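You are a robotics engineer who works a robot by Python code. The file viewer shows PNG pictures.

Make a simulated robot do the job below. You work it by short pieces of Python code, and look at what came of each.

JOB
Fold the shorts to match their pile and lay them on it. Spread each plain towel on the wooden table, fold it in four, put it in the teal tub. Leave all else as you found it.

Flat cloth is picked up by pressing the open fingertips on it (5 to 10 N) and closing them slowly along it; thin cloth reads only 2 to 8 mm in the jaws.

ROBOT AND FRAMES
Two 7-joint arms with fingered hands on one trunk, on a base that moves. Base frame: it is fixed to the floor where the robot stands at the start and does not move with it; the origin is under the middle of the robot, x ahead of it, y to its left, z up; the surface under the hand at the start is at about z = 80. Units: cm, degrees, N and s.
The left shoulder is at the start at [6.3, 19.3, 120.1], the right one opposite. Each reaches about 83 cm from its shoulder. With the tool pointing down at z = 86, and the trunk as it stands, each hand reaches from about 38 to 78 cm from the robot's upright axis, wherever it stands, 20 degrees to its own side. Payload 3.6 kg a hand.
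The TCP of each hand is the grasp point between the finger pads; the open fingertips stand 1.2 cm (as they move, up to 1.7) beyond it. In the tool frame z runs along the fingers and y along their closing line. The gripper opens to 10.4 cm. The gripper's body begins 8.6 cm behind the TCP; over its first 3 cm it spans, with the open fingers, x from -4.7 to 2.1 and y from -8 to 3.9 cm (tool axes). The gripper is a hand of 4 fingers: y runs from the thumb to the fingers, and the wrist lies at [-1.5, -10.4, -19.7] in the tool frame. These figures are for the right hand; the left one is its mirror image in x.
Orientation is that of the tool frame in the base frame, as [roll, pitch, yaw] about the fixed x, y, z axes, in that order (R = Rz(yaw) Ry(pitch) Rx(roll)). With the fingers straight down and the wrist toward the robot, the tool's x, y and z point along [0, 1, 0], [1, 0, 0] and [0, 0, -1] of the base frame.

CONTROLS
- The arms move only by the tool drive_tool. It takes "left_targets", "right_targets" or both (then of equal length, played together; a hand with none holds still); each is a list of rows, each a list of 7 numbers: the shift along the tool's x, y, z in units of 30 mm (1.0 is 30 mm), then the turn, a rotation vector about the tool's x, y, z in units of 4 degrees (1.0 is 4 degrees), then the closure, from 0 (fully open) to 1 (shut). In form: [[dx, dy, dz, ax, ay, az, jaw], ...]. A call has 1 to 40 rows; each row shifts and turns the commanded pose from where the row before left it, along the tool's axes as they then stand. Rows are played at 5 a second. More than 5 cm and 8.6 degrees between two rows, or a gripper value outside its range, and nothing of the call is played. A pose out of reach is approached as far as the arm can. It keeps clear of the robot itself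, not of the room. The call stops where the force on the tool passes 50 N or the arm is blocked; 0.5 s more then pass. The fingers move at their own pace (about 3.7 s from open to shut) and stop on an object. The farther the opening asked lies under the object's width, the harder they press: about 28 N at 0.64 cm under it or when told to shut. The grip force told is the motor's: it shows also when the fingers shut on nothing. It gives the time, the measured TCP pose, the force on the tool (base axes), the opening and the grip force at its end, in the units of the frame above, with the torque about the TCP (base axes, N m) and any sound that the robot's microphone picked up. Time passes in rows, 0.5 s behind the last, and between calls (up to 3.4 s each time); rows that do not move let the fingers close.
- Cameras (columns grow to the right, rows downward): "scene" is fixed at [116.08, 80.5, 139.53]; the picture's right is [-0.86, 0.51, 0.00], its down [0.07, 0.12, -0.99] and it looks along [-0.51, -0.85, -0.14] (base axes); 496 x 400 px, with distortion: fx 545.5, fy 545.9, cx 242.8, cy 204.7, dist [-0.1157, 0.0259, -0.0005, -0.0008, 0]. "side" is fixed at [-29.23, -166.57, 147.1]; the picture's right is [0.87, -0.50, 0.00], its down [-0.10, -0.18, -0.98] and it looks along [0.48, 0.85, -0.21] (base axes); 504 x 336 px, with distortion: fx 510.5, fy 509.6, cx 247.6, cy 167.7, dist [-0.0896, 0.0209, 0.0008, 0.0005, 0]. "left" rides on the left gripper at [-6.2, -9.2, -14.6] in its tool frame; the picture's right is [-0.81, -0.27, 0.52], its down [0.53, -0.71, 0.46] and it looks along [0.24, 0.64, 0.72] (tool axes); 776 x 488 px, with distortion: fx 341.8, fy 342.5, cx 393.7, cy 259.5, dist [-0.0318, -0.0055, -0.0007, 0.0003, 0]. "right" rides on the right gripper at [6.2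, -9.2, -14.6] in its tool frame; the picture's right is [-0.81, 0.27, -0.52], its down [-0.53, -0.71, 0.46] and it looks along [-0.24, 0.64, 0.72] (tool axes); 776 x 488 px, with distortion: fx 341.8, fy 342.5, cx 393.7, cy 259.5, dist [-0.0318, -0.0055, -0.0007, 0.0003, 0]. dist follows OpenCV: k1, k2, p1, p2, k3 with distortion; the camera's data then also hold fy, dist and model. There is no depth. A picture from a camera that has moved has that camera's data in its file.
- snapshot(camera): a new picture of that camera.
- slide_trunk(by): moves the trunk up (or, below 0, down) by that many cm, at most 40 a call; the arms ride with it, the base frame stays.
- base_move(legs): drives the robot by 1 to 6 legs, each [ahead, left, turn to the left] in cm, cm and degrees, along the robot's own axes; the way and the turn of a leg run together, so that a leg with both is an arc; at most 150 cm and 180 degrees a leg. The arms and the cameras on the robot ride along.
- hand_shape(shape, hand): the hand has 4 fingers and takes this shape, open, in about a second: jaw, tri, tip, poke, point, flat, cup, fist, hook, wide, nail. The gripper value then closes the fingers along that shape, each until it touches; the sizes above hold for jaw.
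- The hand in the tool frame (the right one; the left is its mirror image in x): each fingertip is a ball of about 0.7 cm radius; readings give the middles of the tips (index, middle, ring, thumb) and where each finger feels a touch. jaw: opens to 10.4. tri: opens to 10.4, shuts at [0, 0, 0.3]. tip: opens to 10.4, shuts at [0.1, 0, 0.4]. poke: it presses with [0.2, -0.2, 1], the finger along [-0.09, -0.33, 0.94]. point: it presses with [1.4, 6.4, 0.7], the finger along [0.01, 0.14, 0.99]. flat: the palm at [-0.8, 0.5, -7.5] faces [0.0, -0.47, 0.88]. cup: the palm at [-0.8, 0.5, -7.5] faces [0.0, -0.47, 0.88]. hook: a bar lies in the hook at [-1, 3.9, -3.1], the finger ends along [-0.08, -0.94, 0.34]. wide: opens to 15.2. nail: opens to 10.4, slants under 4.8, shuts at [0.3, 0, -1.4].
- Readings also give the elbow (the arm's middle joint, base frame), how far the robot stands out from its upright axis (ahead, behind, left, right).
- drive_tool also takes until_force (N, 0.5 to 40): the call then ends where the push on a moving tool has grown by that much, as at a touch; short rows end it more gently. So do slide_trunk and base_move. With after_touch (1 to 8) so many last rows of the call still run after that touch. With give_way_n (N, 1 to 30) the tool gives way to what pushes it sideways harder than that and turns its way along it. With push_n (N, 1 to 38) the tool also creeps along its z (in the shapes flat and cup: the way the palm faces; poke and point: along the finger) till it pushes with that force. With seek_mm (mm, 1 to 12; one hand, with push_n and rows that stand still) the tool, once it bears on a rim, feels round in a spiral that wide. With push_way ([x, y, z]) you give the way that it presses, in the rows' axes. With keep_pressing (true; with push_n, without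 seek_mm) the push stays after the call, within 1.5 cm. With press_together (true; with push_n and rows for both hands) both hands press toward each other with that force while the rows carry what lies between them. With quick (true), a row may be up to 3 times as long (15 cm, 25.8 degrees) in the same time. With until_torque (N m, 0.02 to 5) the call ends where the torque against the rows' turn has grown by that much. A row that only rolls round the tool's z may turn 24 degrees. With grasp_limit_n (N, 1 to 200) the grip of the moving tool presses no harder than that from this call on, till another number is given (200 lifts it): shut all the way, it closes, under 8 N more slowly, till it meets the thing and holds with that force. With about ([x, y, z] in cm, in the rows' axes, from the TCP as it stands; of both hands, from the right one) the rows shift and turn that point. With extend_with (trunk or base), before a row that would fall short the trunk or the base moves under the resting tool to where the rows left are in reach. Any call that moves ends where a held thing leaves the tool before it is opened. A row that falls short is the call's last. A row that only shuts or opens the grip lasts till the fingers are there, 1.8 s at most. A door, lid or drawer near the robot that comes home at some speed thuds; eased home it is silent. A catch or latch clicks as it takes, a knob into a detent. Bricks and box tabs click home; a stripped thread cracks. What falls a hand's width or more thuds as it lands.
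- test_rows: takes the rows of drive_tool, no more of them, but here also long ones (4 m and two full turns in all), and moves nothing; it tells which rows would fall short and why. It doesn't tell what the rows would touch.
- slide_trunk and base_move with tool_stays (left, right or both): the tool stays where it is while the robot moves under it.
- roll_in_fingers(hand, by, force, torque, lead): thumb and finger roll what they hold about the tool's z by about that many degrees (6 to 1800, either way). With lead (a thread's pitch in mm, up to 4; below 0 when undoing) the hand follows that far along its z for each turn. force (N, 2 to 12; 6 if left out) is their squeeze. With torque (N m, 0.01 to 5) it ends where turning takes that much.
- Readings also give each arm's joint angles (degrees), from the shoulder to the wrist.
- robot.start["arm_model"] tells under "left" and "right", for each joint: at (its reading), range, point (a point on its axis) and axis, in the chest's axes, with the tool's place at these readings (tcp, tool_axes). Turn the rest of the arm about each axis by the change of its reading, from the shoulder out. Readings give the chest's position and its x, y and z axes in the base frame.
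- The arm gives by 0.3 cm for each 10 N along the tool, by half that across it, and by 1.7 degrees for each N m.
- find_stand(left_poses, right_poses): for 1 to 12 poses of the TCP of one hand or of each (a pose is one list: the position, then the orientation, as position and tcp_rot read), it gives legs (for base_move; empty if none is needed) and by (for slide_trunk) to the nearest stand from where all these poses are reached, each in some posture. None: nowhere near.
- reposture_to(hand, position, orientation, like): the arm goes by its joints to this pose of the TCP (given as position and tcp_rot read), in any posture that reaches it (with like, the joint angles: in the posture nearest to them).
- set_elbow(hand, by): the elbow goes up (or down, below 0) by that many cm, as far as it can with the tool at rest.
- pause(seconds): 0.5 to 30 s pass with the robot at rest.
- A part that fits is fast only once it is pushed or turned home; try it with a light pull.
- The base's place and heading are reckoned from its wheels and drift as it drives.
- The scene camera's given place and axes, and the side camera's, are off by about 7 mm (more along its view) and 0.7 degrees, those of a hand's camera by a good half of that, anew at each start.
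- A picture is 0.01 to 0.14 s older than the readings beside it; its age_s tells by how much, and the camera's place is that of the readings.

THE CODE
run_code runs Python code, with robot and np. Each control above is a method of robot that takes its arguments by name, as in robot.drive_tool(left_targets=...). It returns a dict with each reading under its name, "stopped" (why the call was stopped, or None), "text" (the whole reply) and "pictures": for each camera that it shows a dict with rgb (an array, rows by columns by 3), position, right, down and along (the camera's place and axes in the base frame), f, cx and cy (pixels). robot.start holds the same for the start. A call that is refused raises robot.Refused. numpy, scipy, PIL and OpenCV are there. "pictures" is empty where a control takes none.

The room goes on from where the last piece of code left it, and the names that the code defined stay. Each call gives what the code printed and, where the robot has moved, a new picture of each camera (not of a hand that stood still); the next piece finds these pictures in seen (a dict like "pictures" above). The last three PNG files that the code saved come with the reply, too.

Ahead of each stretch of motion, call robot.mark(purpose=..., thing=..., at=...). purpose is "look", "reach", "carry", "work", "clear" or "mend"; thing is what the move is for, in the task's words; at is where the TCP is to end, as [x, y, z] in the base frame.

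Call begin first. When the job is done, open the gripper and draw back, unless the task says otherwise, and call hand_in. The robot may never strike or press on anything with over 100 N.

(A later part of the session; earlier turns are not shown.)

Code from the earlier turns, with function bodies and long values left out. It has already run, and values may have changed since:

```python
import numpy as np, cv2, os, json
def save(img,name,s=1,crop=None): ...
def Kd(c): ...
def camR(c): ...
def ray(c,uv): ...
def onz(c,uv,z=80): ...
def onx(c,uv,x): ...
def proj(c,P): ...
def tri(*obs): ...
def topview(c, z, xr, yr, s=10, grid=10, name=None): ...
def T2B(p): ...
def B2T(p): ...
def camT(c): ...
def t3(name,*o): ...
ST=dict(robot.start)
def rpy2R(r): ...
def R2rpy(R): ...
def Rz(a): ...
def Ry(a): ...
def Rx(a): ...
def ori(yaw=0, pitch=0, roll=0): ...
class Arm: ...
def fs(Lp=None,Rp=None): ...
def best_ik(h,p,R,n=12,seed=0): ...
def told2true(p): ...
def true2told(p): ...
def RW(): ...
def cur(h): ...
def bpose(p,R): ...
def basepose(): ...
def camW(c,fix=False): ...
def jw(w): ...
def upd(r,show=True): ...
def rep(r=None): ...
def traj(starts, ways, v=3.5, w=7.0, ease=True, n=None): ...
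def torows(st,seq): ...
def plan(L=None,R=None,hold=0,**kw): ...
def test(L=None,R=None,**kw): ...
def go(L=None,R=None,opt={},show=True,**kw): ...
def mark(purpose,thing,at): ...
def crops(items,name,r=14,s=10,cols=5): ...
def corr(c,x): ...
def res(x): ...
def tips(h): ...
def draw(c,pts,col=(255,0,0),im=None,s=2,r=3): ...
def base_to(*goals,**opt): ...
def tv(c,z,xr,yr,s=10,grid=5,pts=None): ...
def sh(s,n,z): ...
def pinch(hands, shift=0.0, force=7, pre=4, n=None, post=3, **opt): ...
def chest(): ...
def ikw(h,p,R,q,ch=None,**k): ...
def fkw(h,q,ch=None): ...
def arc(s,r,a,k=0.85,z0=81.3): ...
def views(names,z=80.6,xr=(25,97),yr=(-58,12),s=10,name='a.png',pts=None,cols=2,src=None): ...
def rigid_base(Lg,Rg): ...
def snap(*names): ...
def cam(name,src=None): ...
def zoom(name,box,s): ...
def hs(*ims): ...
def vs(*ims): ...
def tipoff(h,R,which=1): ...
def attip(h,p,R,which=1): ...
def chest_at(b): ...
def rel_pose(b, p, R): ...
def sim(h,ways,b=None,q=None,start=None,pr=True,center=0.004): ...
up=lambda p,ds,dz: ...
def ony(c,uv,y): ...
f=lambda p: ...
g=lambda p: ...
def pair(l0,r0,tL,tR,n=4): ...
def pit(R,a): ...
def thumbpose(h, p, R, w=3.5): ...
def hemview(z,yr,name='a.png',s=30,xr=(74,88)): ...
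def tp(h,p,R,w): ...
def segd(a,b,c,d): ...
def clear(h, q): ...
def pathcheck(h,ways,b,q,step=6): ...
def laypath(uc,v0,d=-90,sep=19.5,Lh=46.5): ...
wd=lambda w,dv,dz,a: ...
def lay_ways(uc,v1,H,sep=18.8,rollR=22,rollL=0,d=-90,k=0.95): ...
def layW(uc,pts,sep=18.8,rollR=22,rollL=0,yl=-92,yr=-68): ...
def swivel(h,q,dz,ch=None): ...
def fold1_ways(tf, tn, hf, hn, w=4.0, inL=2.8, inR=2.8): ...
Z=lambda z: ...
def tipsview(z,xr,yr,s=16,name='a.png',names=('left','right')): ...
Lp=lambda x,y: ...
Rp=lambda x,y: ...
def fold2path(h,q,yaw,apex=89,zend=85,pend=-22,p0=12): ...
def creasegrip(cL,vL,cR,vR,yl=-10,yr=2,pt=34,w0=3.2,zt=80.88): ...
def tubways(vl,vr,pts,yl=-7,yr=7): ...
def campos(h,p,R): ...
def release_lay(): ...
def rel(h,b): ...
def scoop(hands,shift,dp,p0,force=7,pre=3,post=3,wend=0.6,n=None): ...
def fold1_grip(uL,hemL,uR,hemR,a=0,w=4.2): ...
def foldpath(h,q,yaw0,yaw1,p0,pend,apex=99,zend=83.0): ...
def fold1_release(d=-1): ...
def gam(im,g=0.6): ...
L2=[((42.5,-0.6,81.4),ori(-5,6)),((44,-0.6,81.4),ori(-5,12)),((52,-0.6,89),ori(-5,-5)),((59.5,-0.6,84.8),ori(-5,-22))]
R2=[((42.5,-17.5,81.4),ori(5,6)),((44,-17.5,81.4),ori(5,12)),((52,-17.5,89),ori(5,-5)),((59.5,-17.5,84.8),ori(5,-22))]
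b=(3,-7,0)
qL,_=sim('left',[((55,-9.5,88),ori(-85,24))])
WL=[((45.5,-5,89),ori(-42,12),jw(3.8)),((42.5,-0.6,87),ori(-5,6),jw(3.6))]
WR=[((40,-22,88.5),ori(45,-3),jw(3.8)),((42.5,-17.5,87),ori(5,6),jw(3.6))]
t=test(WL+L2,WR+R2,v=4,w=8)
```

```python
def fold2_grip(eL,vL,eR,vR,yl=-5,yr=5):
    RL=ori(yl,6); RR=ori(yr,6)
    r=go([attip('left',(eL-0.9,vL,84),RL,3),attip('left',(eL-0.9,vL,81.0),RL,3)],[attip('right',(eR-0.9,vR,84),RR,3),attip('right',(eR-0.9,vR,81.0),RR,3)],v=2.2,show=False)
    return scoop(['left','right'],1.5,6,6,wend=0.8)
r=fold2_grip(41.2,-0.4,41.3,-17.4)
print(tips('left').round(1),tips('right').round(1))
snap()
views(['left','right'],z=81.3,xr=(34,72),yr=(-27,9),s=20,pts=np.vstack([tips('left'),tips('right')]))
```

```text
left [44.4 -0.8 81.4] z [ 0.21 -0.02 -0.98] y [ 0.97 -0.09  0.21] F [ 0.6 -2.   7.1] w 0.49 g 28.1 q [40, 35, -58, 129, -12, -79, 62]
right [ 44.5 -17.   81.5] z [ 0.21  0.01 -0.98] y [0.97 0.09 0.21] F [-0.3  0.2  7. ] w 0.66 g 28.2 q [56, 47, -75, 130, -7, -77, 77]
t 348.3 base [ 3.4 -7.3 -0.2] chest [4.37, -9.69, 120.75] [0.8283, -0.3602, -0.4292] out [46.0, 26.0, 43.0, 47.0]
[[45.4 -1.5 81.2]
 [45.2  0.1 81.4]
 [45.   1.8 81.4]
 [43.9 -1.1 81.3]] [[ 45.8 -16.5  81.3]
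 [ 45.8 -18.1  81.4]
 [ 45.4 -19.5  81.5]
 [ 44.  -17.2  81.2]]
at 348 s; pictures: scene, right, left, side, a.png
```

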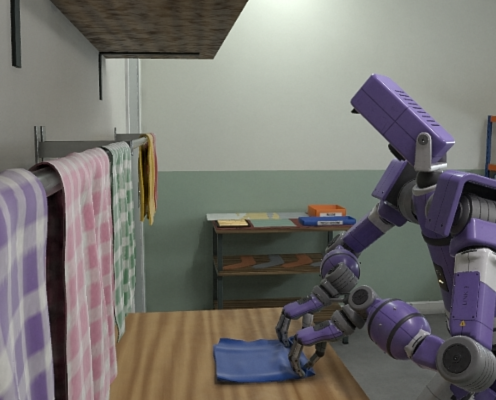

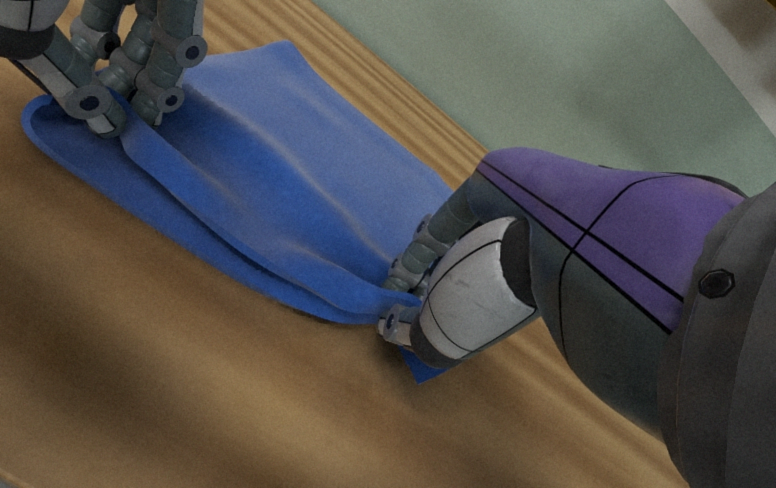

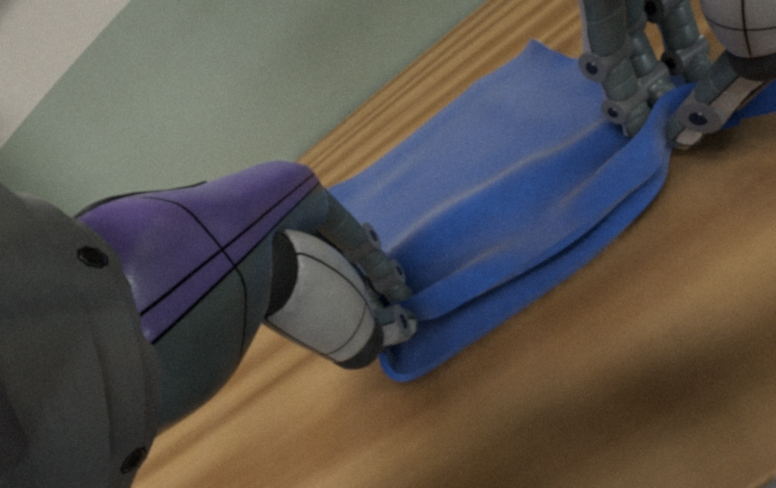

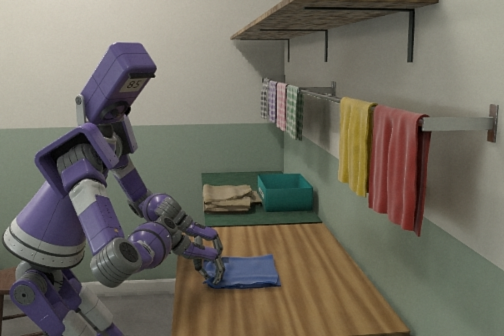

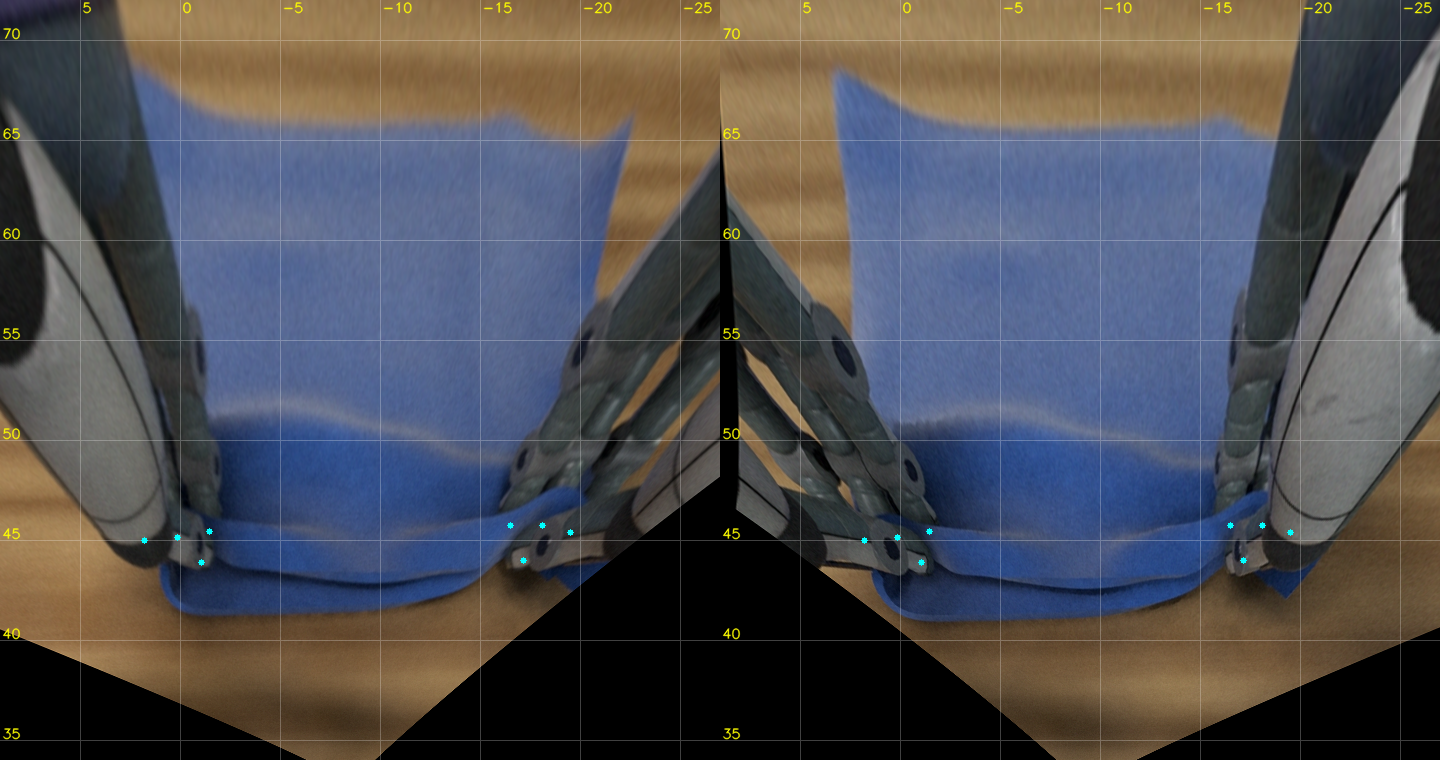

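```python
WL=fold2path('left',(60.4,-0.7),-5); WR=fold2path('right',(59.9,-17.1),5)
t=test(WL,WR,v=1.7,w=4)
if 'every row' in t['text']:
    mark('work','blue towel',(60.4,-0.7,85))
    r=go(WL,WR,v=1.7,w=4)
    snap()
    views(['left','right'],z=81.5,xr=(44,76),yr=(-27,9),s=20,pts=np.vstack([tips('left'),tips('right')]))
    save(gam(np.hstack([zoom('side',(205,235,305,300),7),zoom('scene',(190,325,290,390),7)]),0.7),'b.png')
```

```text
14 rows: every row is in reach
left fingertips at the last pose, as now bent (base frame): [[55.7, -25.5, 83.7], [56.4, -23.6, 84.1], [57.0, -22.2, 84.4], [54.8, -24.5, 84.6]]
right fingertips at the last pose, as now bent (base frame): [[49.4, -39.2, 83.8], [48.8, -40.8, 83.9], [48.1, -42.2, 84.3], [47.8, -39.2, 84.7]]
14 rows
left [60.4 -0.6 84.6] z [-0.38  0.04 -0.92] y [ 0.92 -0.08 -0.38] F [0.1 0.2 0. ] w 0.37 g 27.3 q [76, 13, -45, 73, 34, -92, 32]
right [ 60.  -17.1  84.6] z [-0.38 -0.03 -0.93] y [ 0.92  0.08 -0.38] F [-0.1  0.4 -0.3] w 0.2 g 28.0 q [84, 24, -63, 77, 50, -84, 40]
t 351.7 base [ 3.4 -7.3 -0.2] chest [4.46, -9.7, 120.77] [0.8282, -0.3601, -0.4295] out [64.0, 26.0, 32.0, 38.0]
at 352 s; pictures: scene, right, left, side, a.png, b.png
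```

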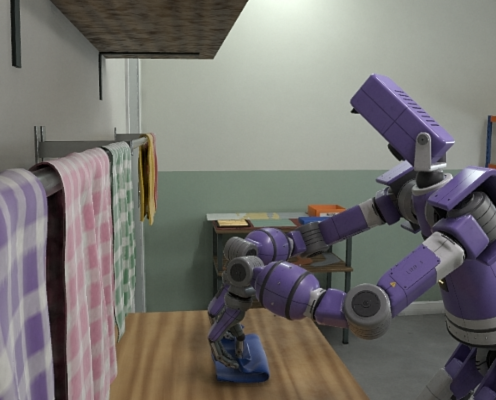

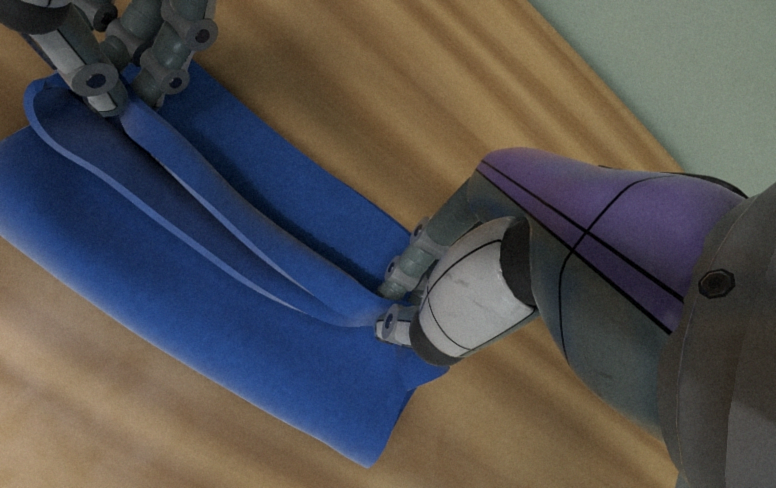

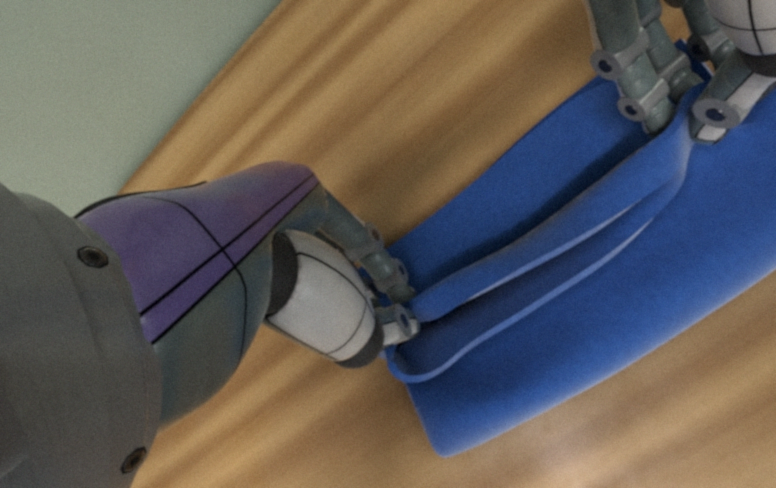

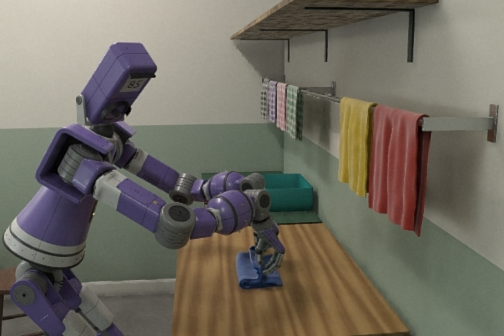

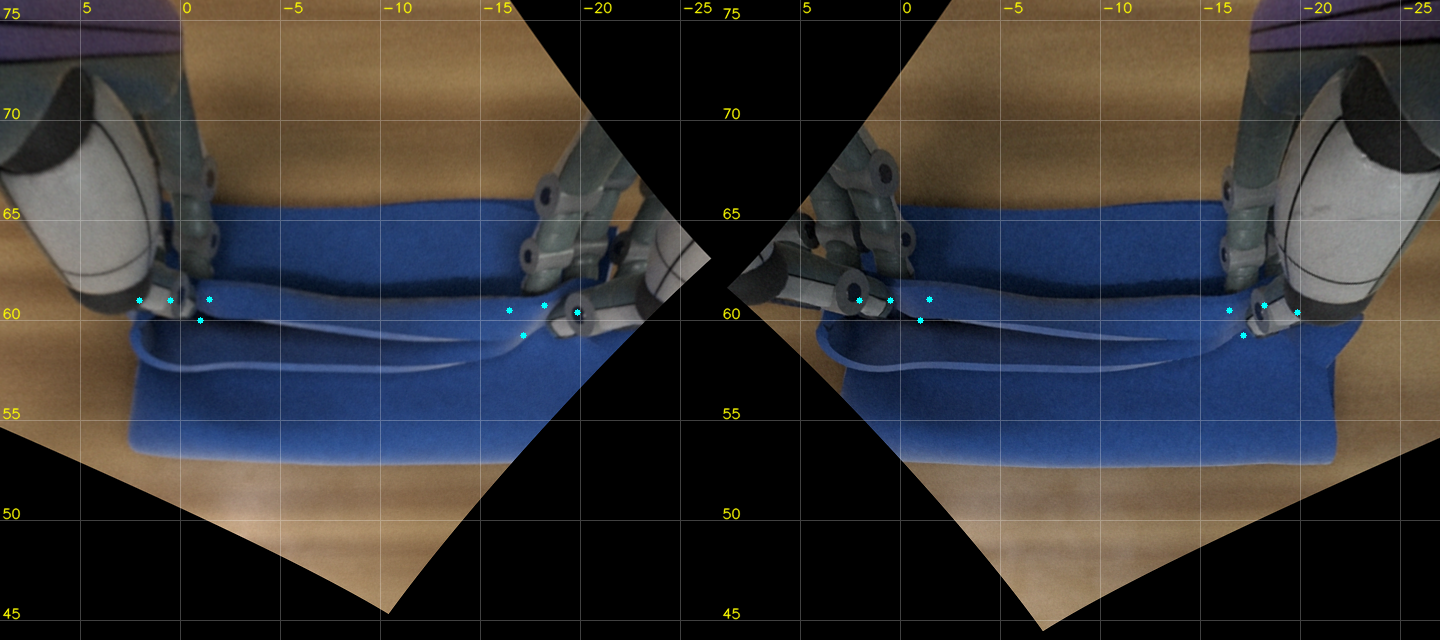

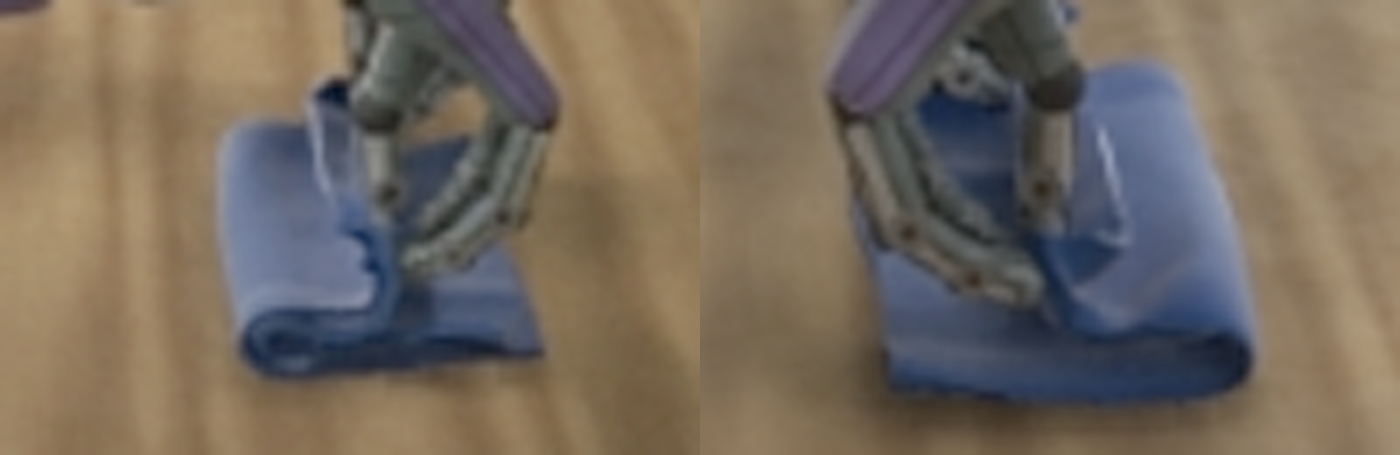

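```python
mark('clear','blue towel',(63.5,-0.7,88))
r=go([tp('left',(60.6,-0.8,85.1),ori(-5,-17),1.5),tp('left',(60.8,-0.7,86),ori(-5,-8),3.6),tp('left',(60.8,-0.7,88),ori(-5,-3),4.2)],
     [tp('right',(59.9,-17.1,85.1),ori(5,-17),1.5),tp('right',(59.3,-17.1,85.9),ori(5,-8),3.6),tp('right',(59.8,-17.1,88),ori(5,-3),4.2)],n=8,ease=False,hold=2)
snap()
views(['left','right'],z=83.5,xr=(44,76),yr=(-27,9),s=20,pts=np.vstack([tips('left'),tips('right')]))
save(gam(np.hstack([zoom('side',(205,235,305,300),7),zoom('scene',(190,325,290,390),7)]),0.7),'b.png')
```

```text
10 rows
left [63.6 -0.9 88. ] z [-0.05  0.01 -1.  ] y [ 1.   -0.09 -0.05] F [ 0.4  0.2 -0.3] w 3.93 g 0.1 q [72, 18, -45, 88, 23, -83, 38]
right [ 62.7 -16.9  88. ] z [-0.05 -0.   -1.  ] y [ 0.99  0.09 -0.05] F [-0.1  0.1  0. ] w 4.15 g 0.0 q [82, 31, -63, 92, 37, -75, 49]
t 353.8 base [ 3.4 -7.3 -0.2] chest [4.48, -9.71, 120.73] [0.8278, -0.3599, -0.4303] out [67.0, 26.0, 34.0, 41.0]
at 354 s; pictures: scene, right, left, side, a.png, b.png
```

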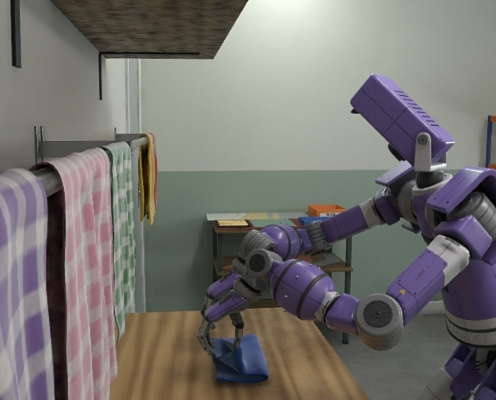

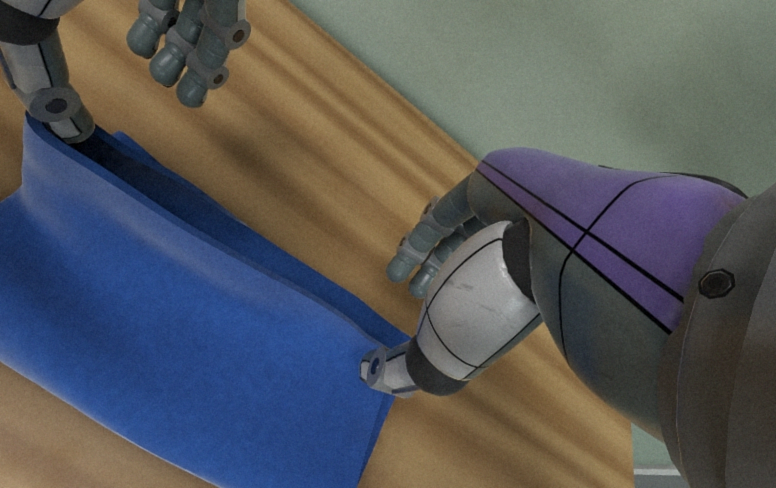

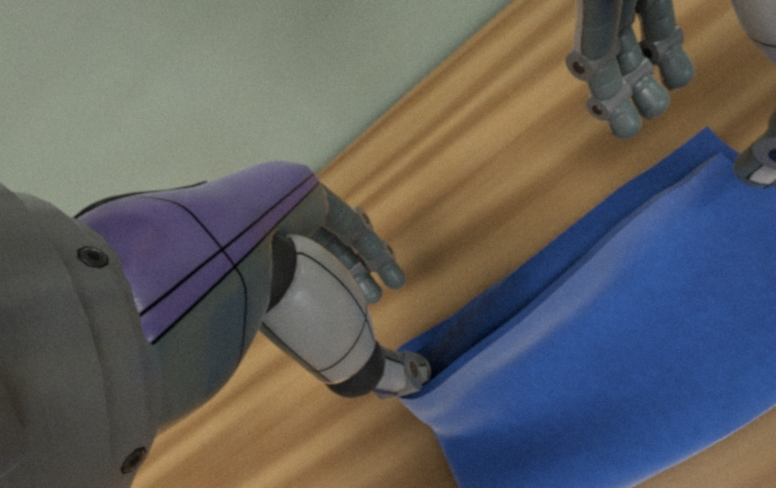

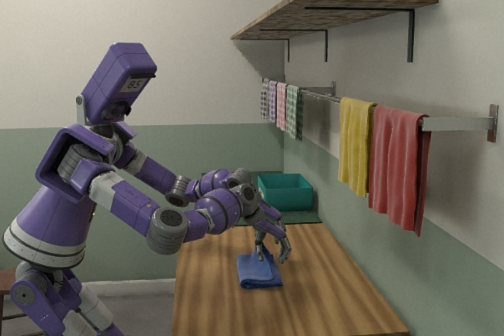

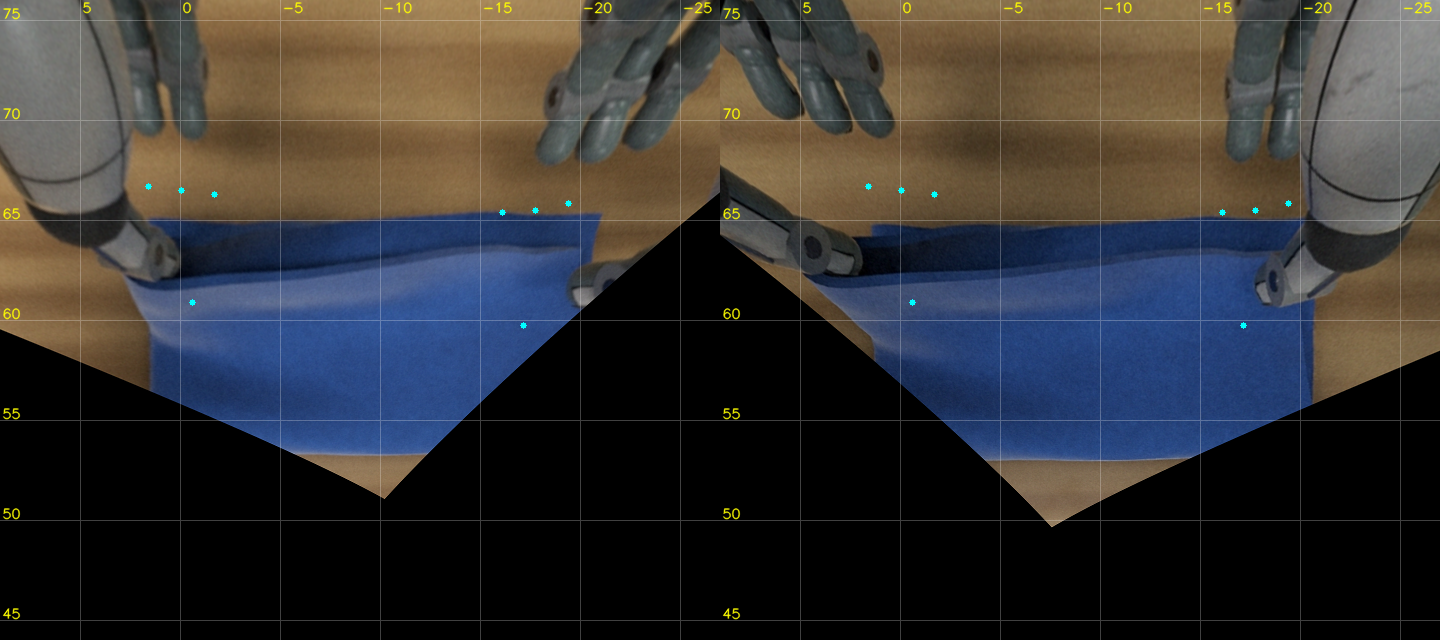

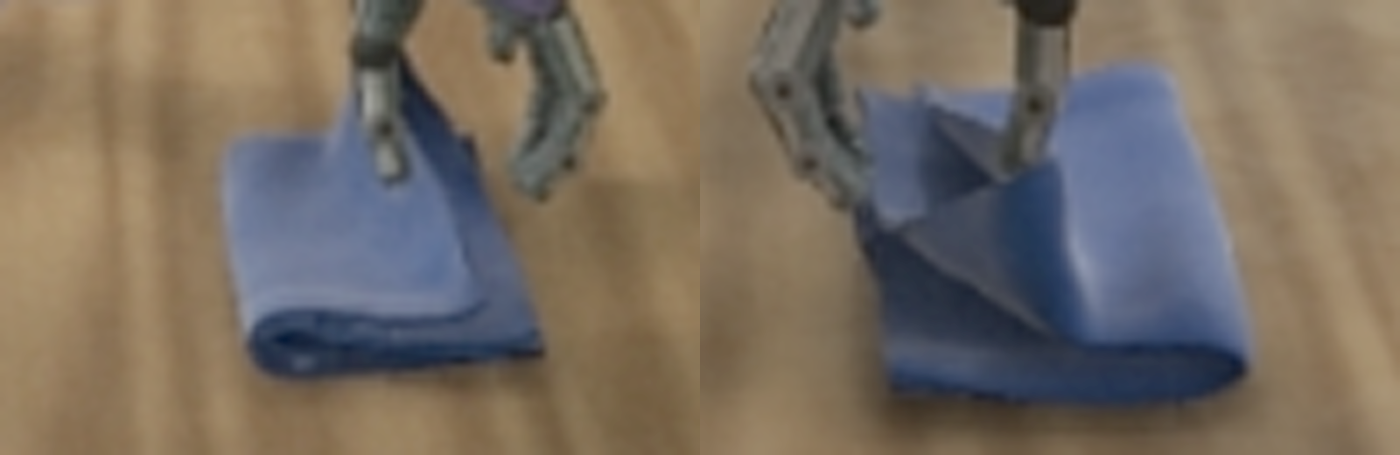

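```python
RL=ori(-5,30); RR=ori(5,30)
WL=[tp('left',(62.3,-0.7,90.5),ori(-5,2),4.0),tp('left',(58,-0.8,91.5),ori(-5,15),3.6),tp('left',(51.8,-0.9,87),RL,3.2)]
WR=[tp('right',(59.8,-17.1,89),ori(5,2),4.0),tp('right',(56,-17.1,89.5),ori(5,15),3.6),tp('right',(51.6,-17.2,87),RR,3.2)]
t=test(WL+[tp('left',(52,-0.9,80.9),ori(-5,34),3.2)],WR+[tp('right',(52,-17.2,80.9),ori(5,34),3.2)])
if 'every row' in t['text']:
    mark('reach','blue towel',(54.5,-0.9,82))
    r=go(WL,WR,v=2.5)
    snap()
    views(['left','right'],z=82.5,xr=(44,76),yr=(-27,9),s=20,pts=np.vstack([tips('left'),tips('right')]))
    save(gam(np.hstack([zoom('side',(205,235,305,300),7),zoom('scene',(190,325,290,390),7)]),0.7),'b.png')
```

```text
9 rows: every row is in reach
left fingertips at the last pose, as now bent (base frame): [[51.0, -23.9, 83.7], [51.8, -22.4, 83.7], [52.4, -20.9, 84.0], [47.2, -21.2, 80.7]]
right fingertips at the last pose, as now bent (base frame): [[45.3, -37.1, 83.7], [44.8, -38.7, 83.7], [44.1, -40.3, 84.1], [40.6, -36.2, 80.6]]
8 rows
left [53.7 -1.1 88.4] z [ 0.5  -0.05 -0.87] y [ 0.86 -0.07  0.5 ] F [ 0.3  0.3 -0.2] w 3.2 g 0.0 q [45, 32, -52, 124, -21, -69, 61]
right [ 53.5 -17.1  88.4] z [ 0.5   0.05 -0.87] y [0.86 0.08 0.5 ] F [0.5 0.3 0.5] w 3.35 g 0.1 q [59, 46, -68, 126, -17, -70, 77]
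t 356.1 base [ 3.4 -7.3 -0.2] chest [4.49, -9.72, 120.68] [0.8275, -0.3598, -0.431] out [54.0, 26.0, 41.0, 47.0]
at 356 s; pictures: scene, right, left, side, a.png, b.png
```

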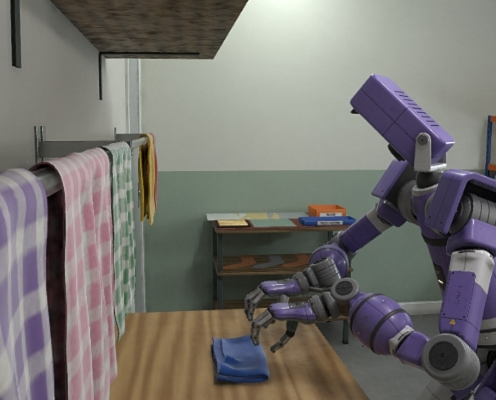

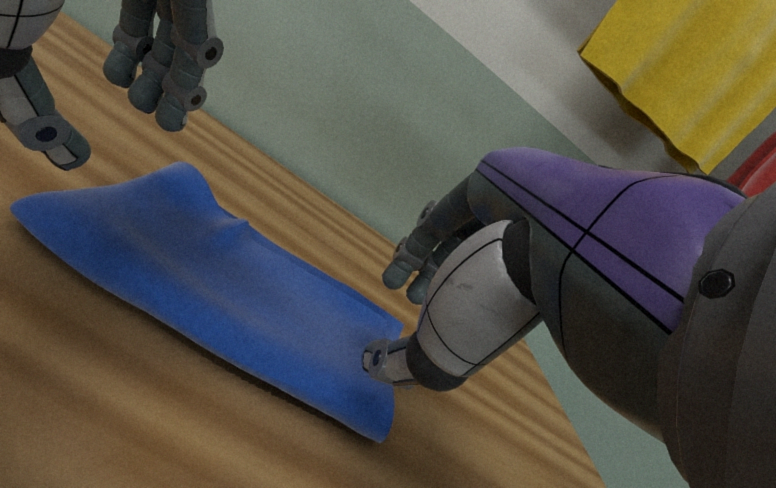

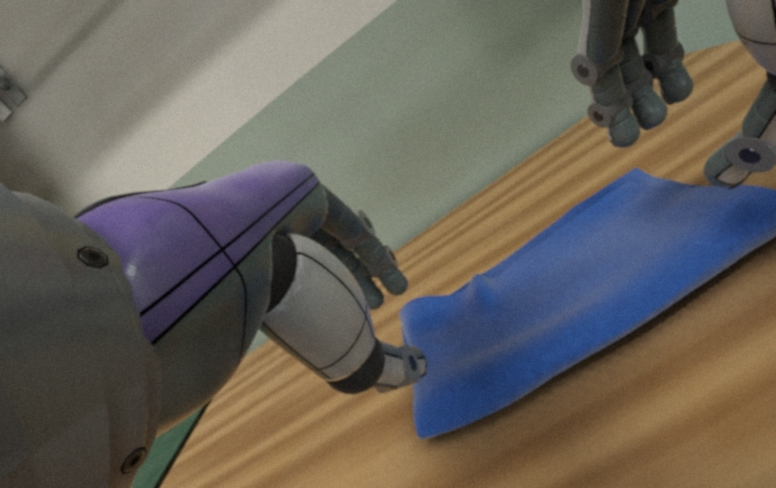

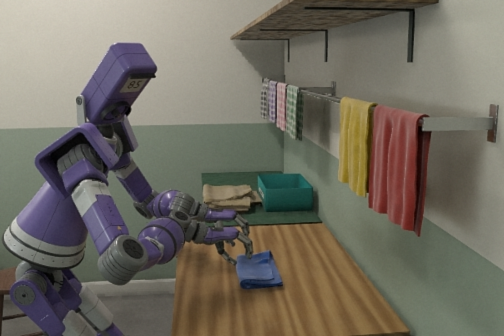

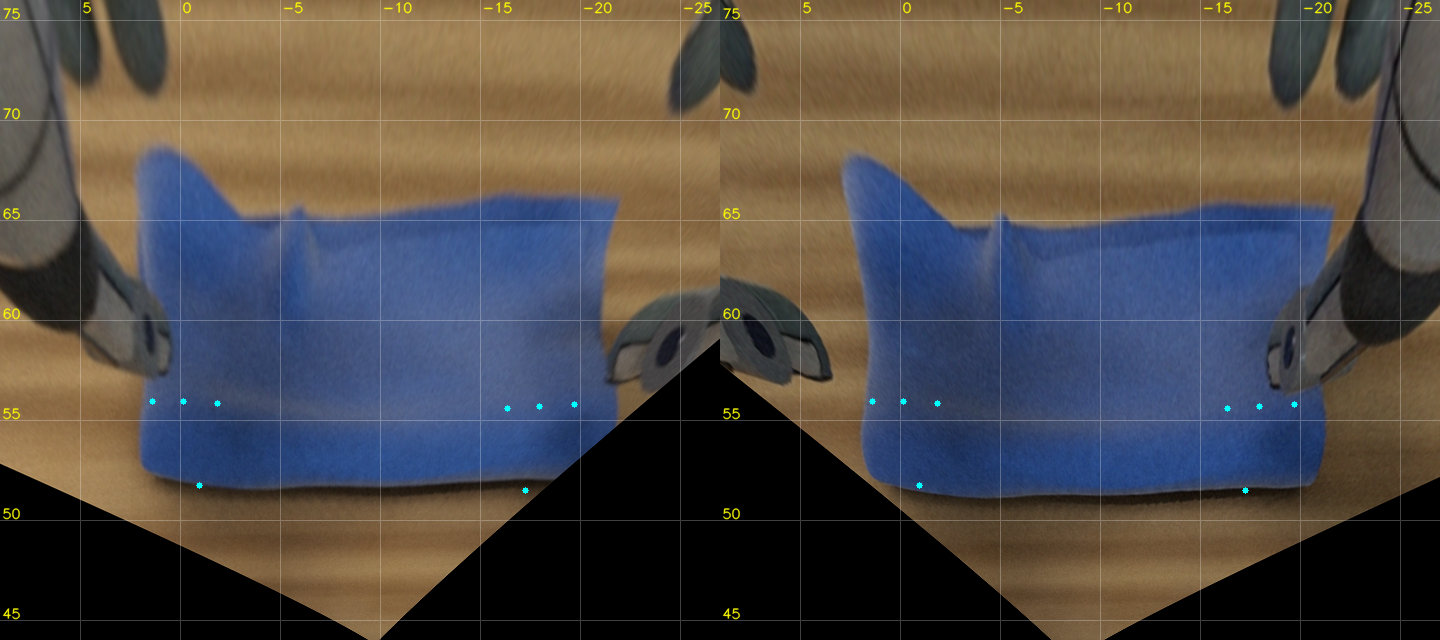

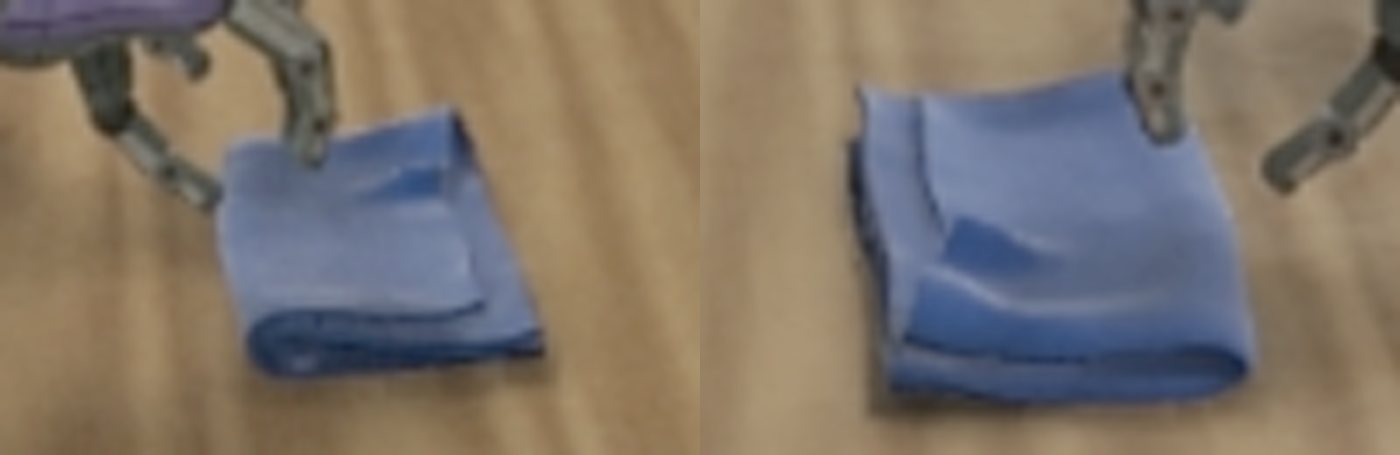

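```python
r=creasegrip(53.2,-1.3,53.1,-17.2,yl=-5,yr=5)
print(tips('left').round(1),tips('right').round(1))
snap('left','right')
if min(ST['left_width'],ST['right_width'])>0.25 and not r['stopped']:
    mark('carry','blue towel',(77,78.4,87))
    pl,pr=cur('left')[0],cur('right')[0]
    r=go([(pl+[1,0,5],ori(-5,30)),(pl+[2.5,0,16],ori(-5,26))],[(pr+[1,0,5],ori(5,30)),(pr+[2.5,0,16],ori(5,26))],v=2.4)
    snap()
    save(gam(np.hstack([zoom('side',(200,180,300,290),6),zoom('scene',(180,275,280,385),6)]),0.7),'b.png')
```

```text
4 rows
left [54.9 -1.6 81.9] z [ 0.56 -0.05 -0.83] y [ 0.83 -0.07  0.56] F [-0.9  0.5  4.7] w 0.54 g 28.2 q [40, 29, -54, 110, -35, -56, 71]
right [ 54.9 -17.   82. ] z [ 0.56  0.05 -0.83] y [0.82 0.07 0.56] F [-0.5 -0.4  5.6] w 0.44 g 27.8 q [53, 42, -71, 112, -33, -60, 88]
t 360.6 base [ 3.4 -7.3 -0.2] chest [4.37, -9.68, 120.78] [0.8285, -0.3603, -0.4287] out [54.0, 26.0, 40.0, 45.0]
[[56.1 -2.4 82.3]
 [56.1 -0.6 82.2]
 [55.6  1.3 82.3]
 [54.5 -1.9 81.6]] [[ 56.  -16.   82.1]
 [ 56.  -18.1  82.2]
 [ 55.7 -19.6  82.2]
 [ 54.5 -16.8  81.8]]
9 rows
left [57.5 -1.6 97.6] z [ 0.43 -0.04 -0.9 ] y [ 0.9  -0.08  0.44] F [ 0.2  0.4 -0.7] w 0.1 g 28.2 q [60, 27, -47, 125, -1, -84, 51]
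right [ 57.5 -16.8  97.7] z [ 0.43  0.03 -0.9 ] y [0.9  0.08 0.44] F [ 0.7 -0.   0. ] w 0.2 g 28.3 q [74, 43, -62, 127, 7, -78, 66]
t 363.1 base [ 3.4 -7.3 -0.2] chest [4.45, -9.7, 120.82] [0.8285, -0.3602, -0.4288] out [58.0, 26.0, 39.0, 46.0]
at 364 s; pictures: scene, right, left, side, b.png
```

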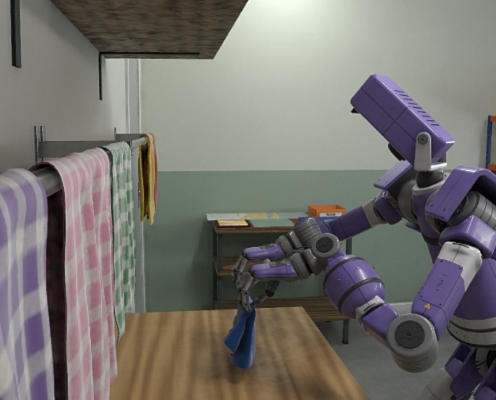

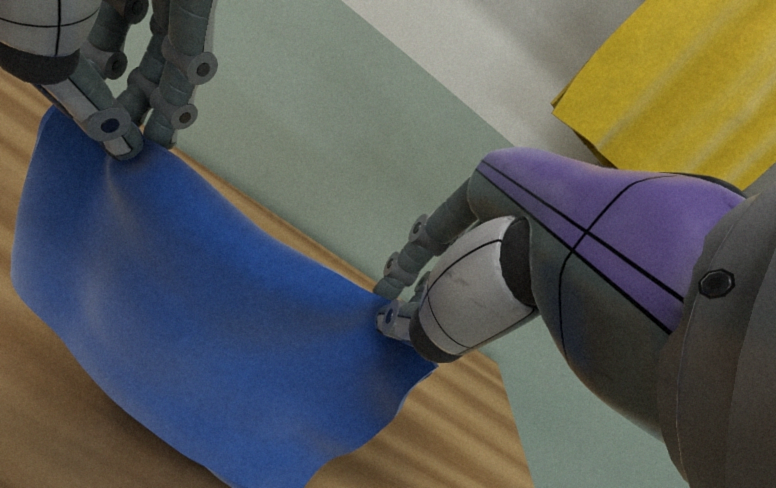

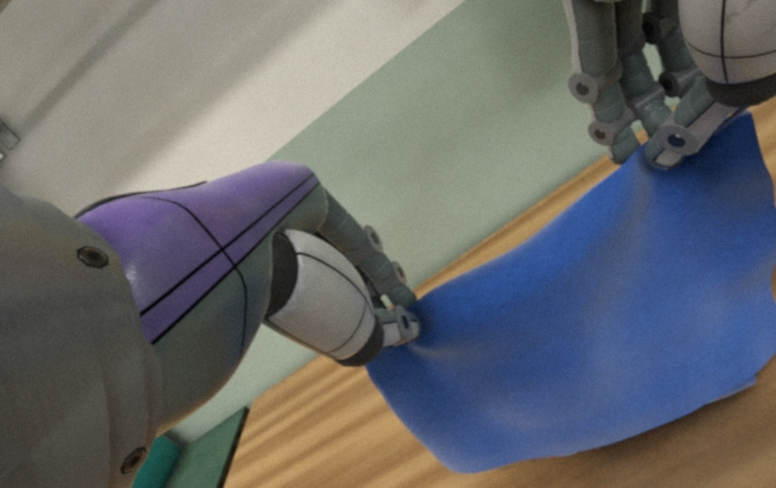

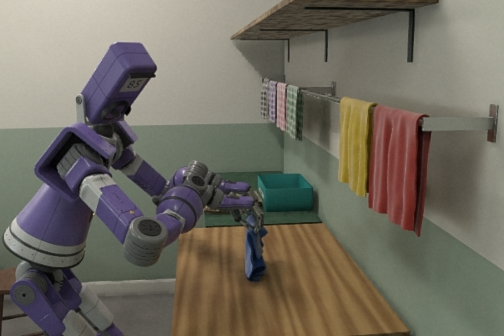

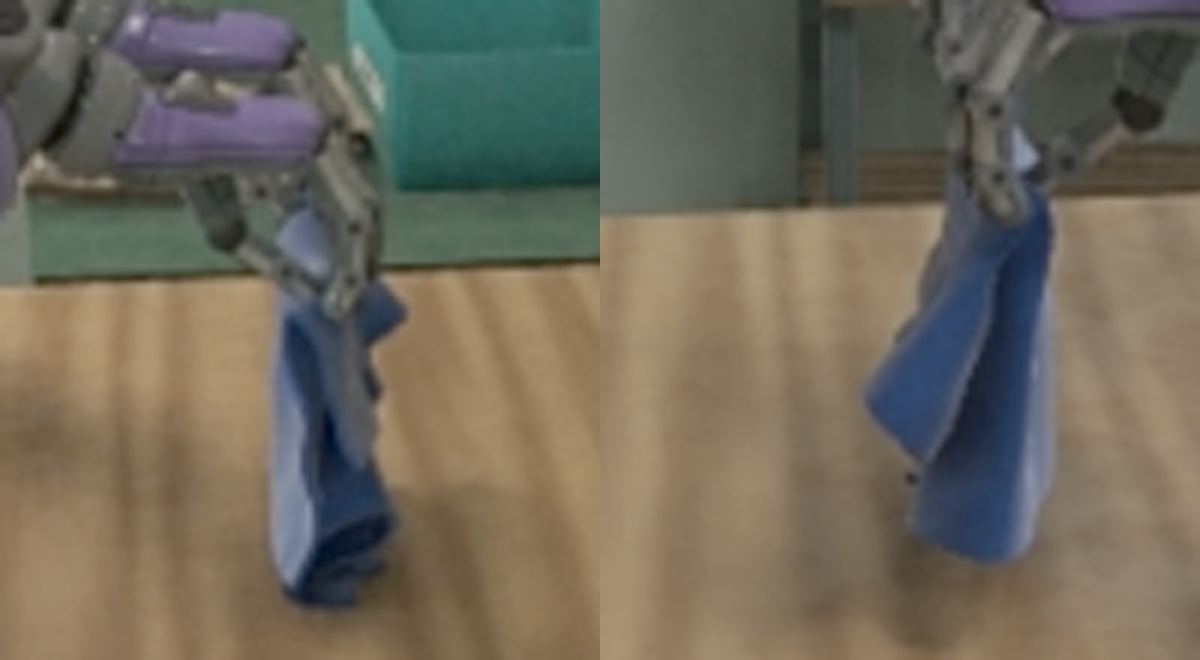

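```python
save(gam(np.hstack([zoom('side',(232,205,282,290),12),zoom('scene',(215,290,265,375),12)]),0.55),'b.png')
save(gam(np.hstack([zoom('left',(340,90,776,488),2),zoom('right',(0,90,460,488),2)]),0.6),'a.png')
for n,pts in (('side',[(250,279),(256,280),(265,267),(260,258),(248,233)]),('scene',[(240,368),(224,341),(233,352),(231,362)])):
    for p in pts: print(n,p,ony(cam(n),p,-20.5 if n=='side' else 2.0).round(1))
```

```text
side (250, 279) [ 55.1 -20.5  82.3]
side (256, 280) [ 56.9 -20.5  81.8]
side (265, 267) [ 59.7 -20.5  86. ]
side (260, 258) [ 58.2 -20.5  89. ]
side (248, 233) [ 54.5 -20.5  97.1]
scene (240, 368) [59.8  2.  84.4]
scene (224, 341) [63.4  2.  91.3]
scene (233, 352) [61.4  2.  88.5]
scene (231, 362) [61.9  2.  86.1]
at 364 s; pictures: b.png, a.png
```

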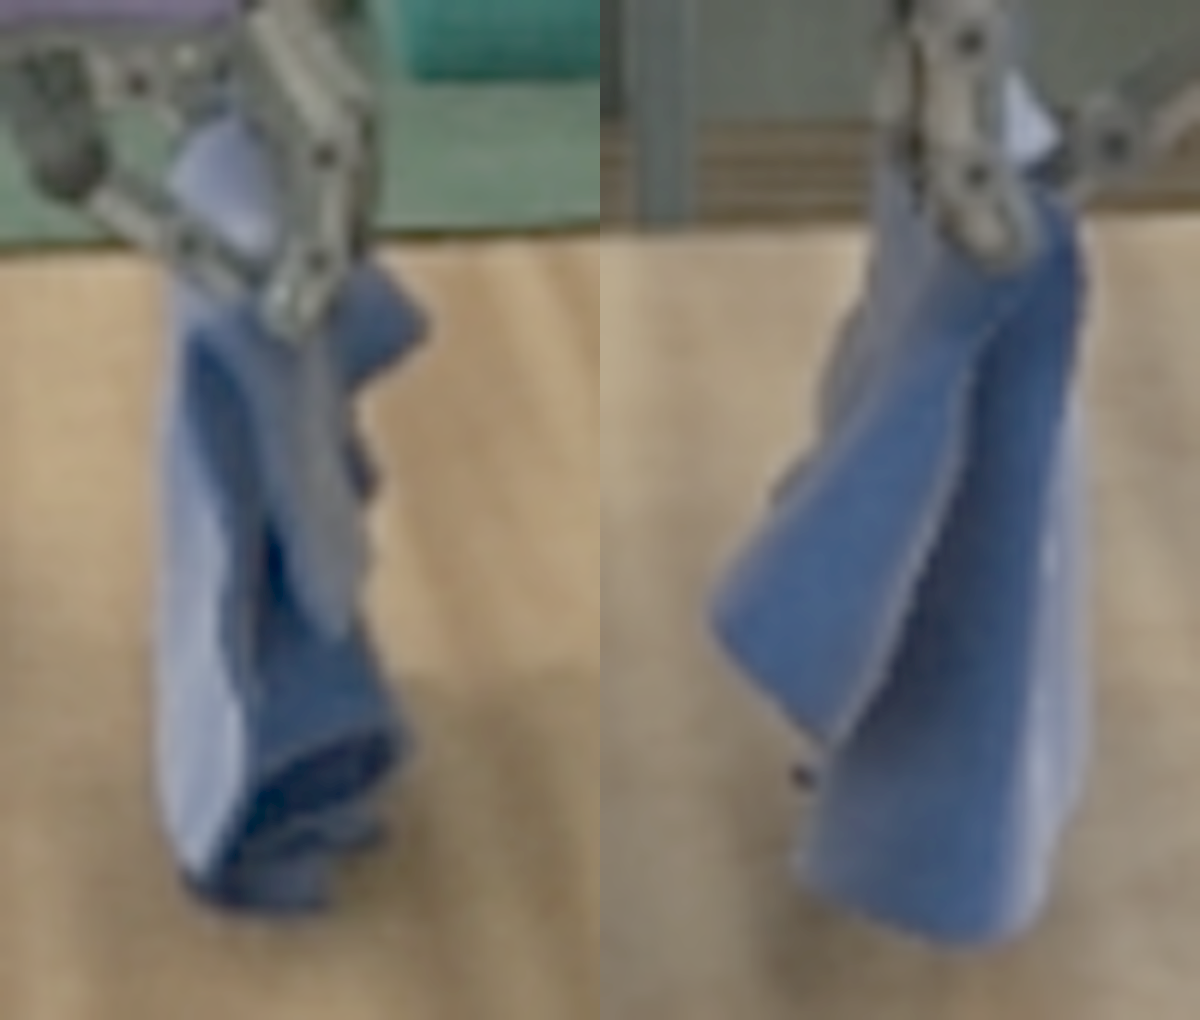

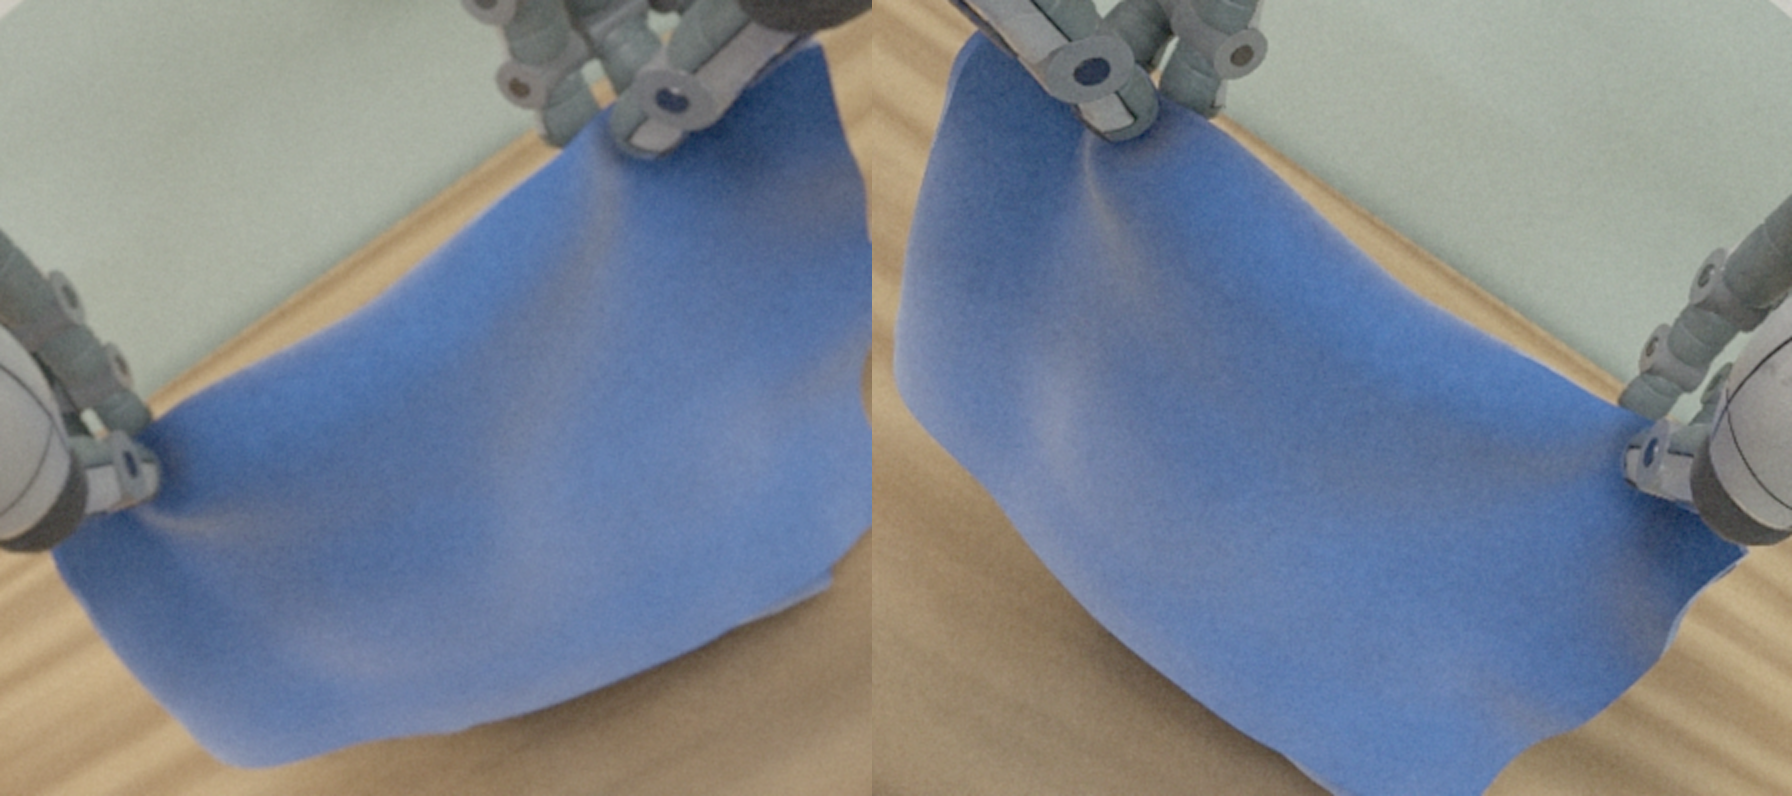

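```python
r=go([((58,-1.0,108),ori(-5,32))],[((58,-16.3,108),ori(5,32))],v=2.4)
snap()
save(gam(np.hstack([zoom('side',(228,175,288,265),11),zoom('scene',(210,245,270,335),11)]),0.55),'b.png')
```

```text
6 rows
left [ 58.   -0.9 108.1] z [ 0.52 -0.04 -0.85] y [ 0.85 -0.07  0.53] F [ 0.1  0.1 -0.6] w 0.09 g 27.9 q [71, 26, -42, 130, 5, -93, 46]
right [ 58.  -16.3 108. ] z [ 0.53  0.05 -0.85] y [0.85 0.07 0.53] F [0.6 0.2 0.1] w 0.15 g 27.8 q [84, 41, -57, 131, 14, -86, 63]
t 366.0 base [ 3.4 -7.3 -0.2] chest [4.46, -9.71, 120.73] [0.8279, -0.36, -0.4301] out [58.0, 26.0, 38.0, 46.0]
at 366 s; pictures: scene, right, left, side, b.png
```

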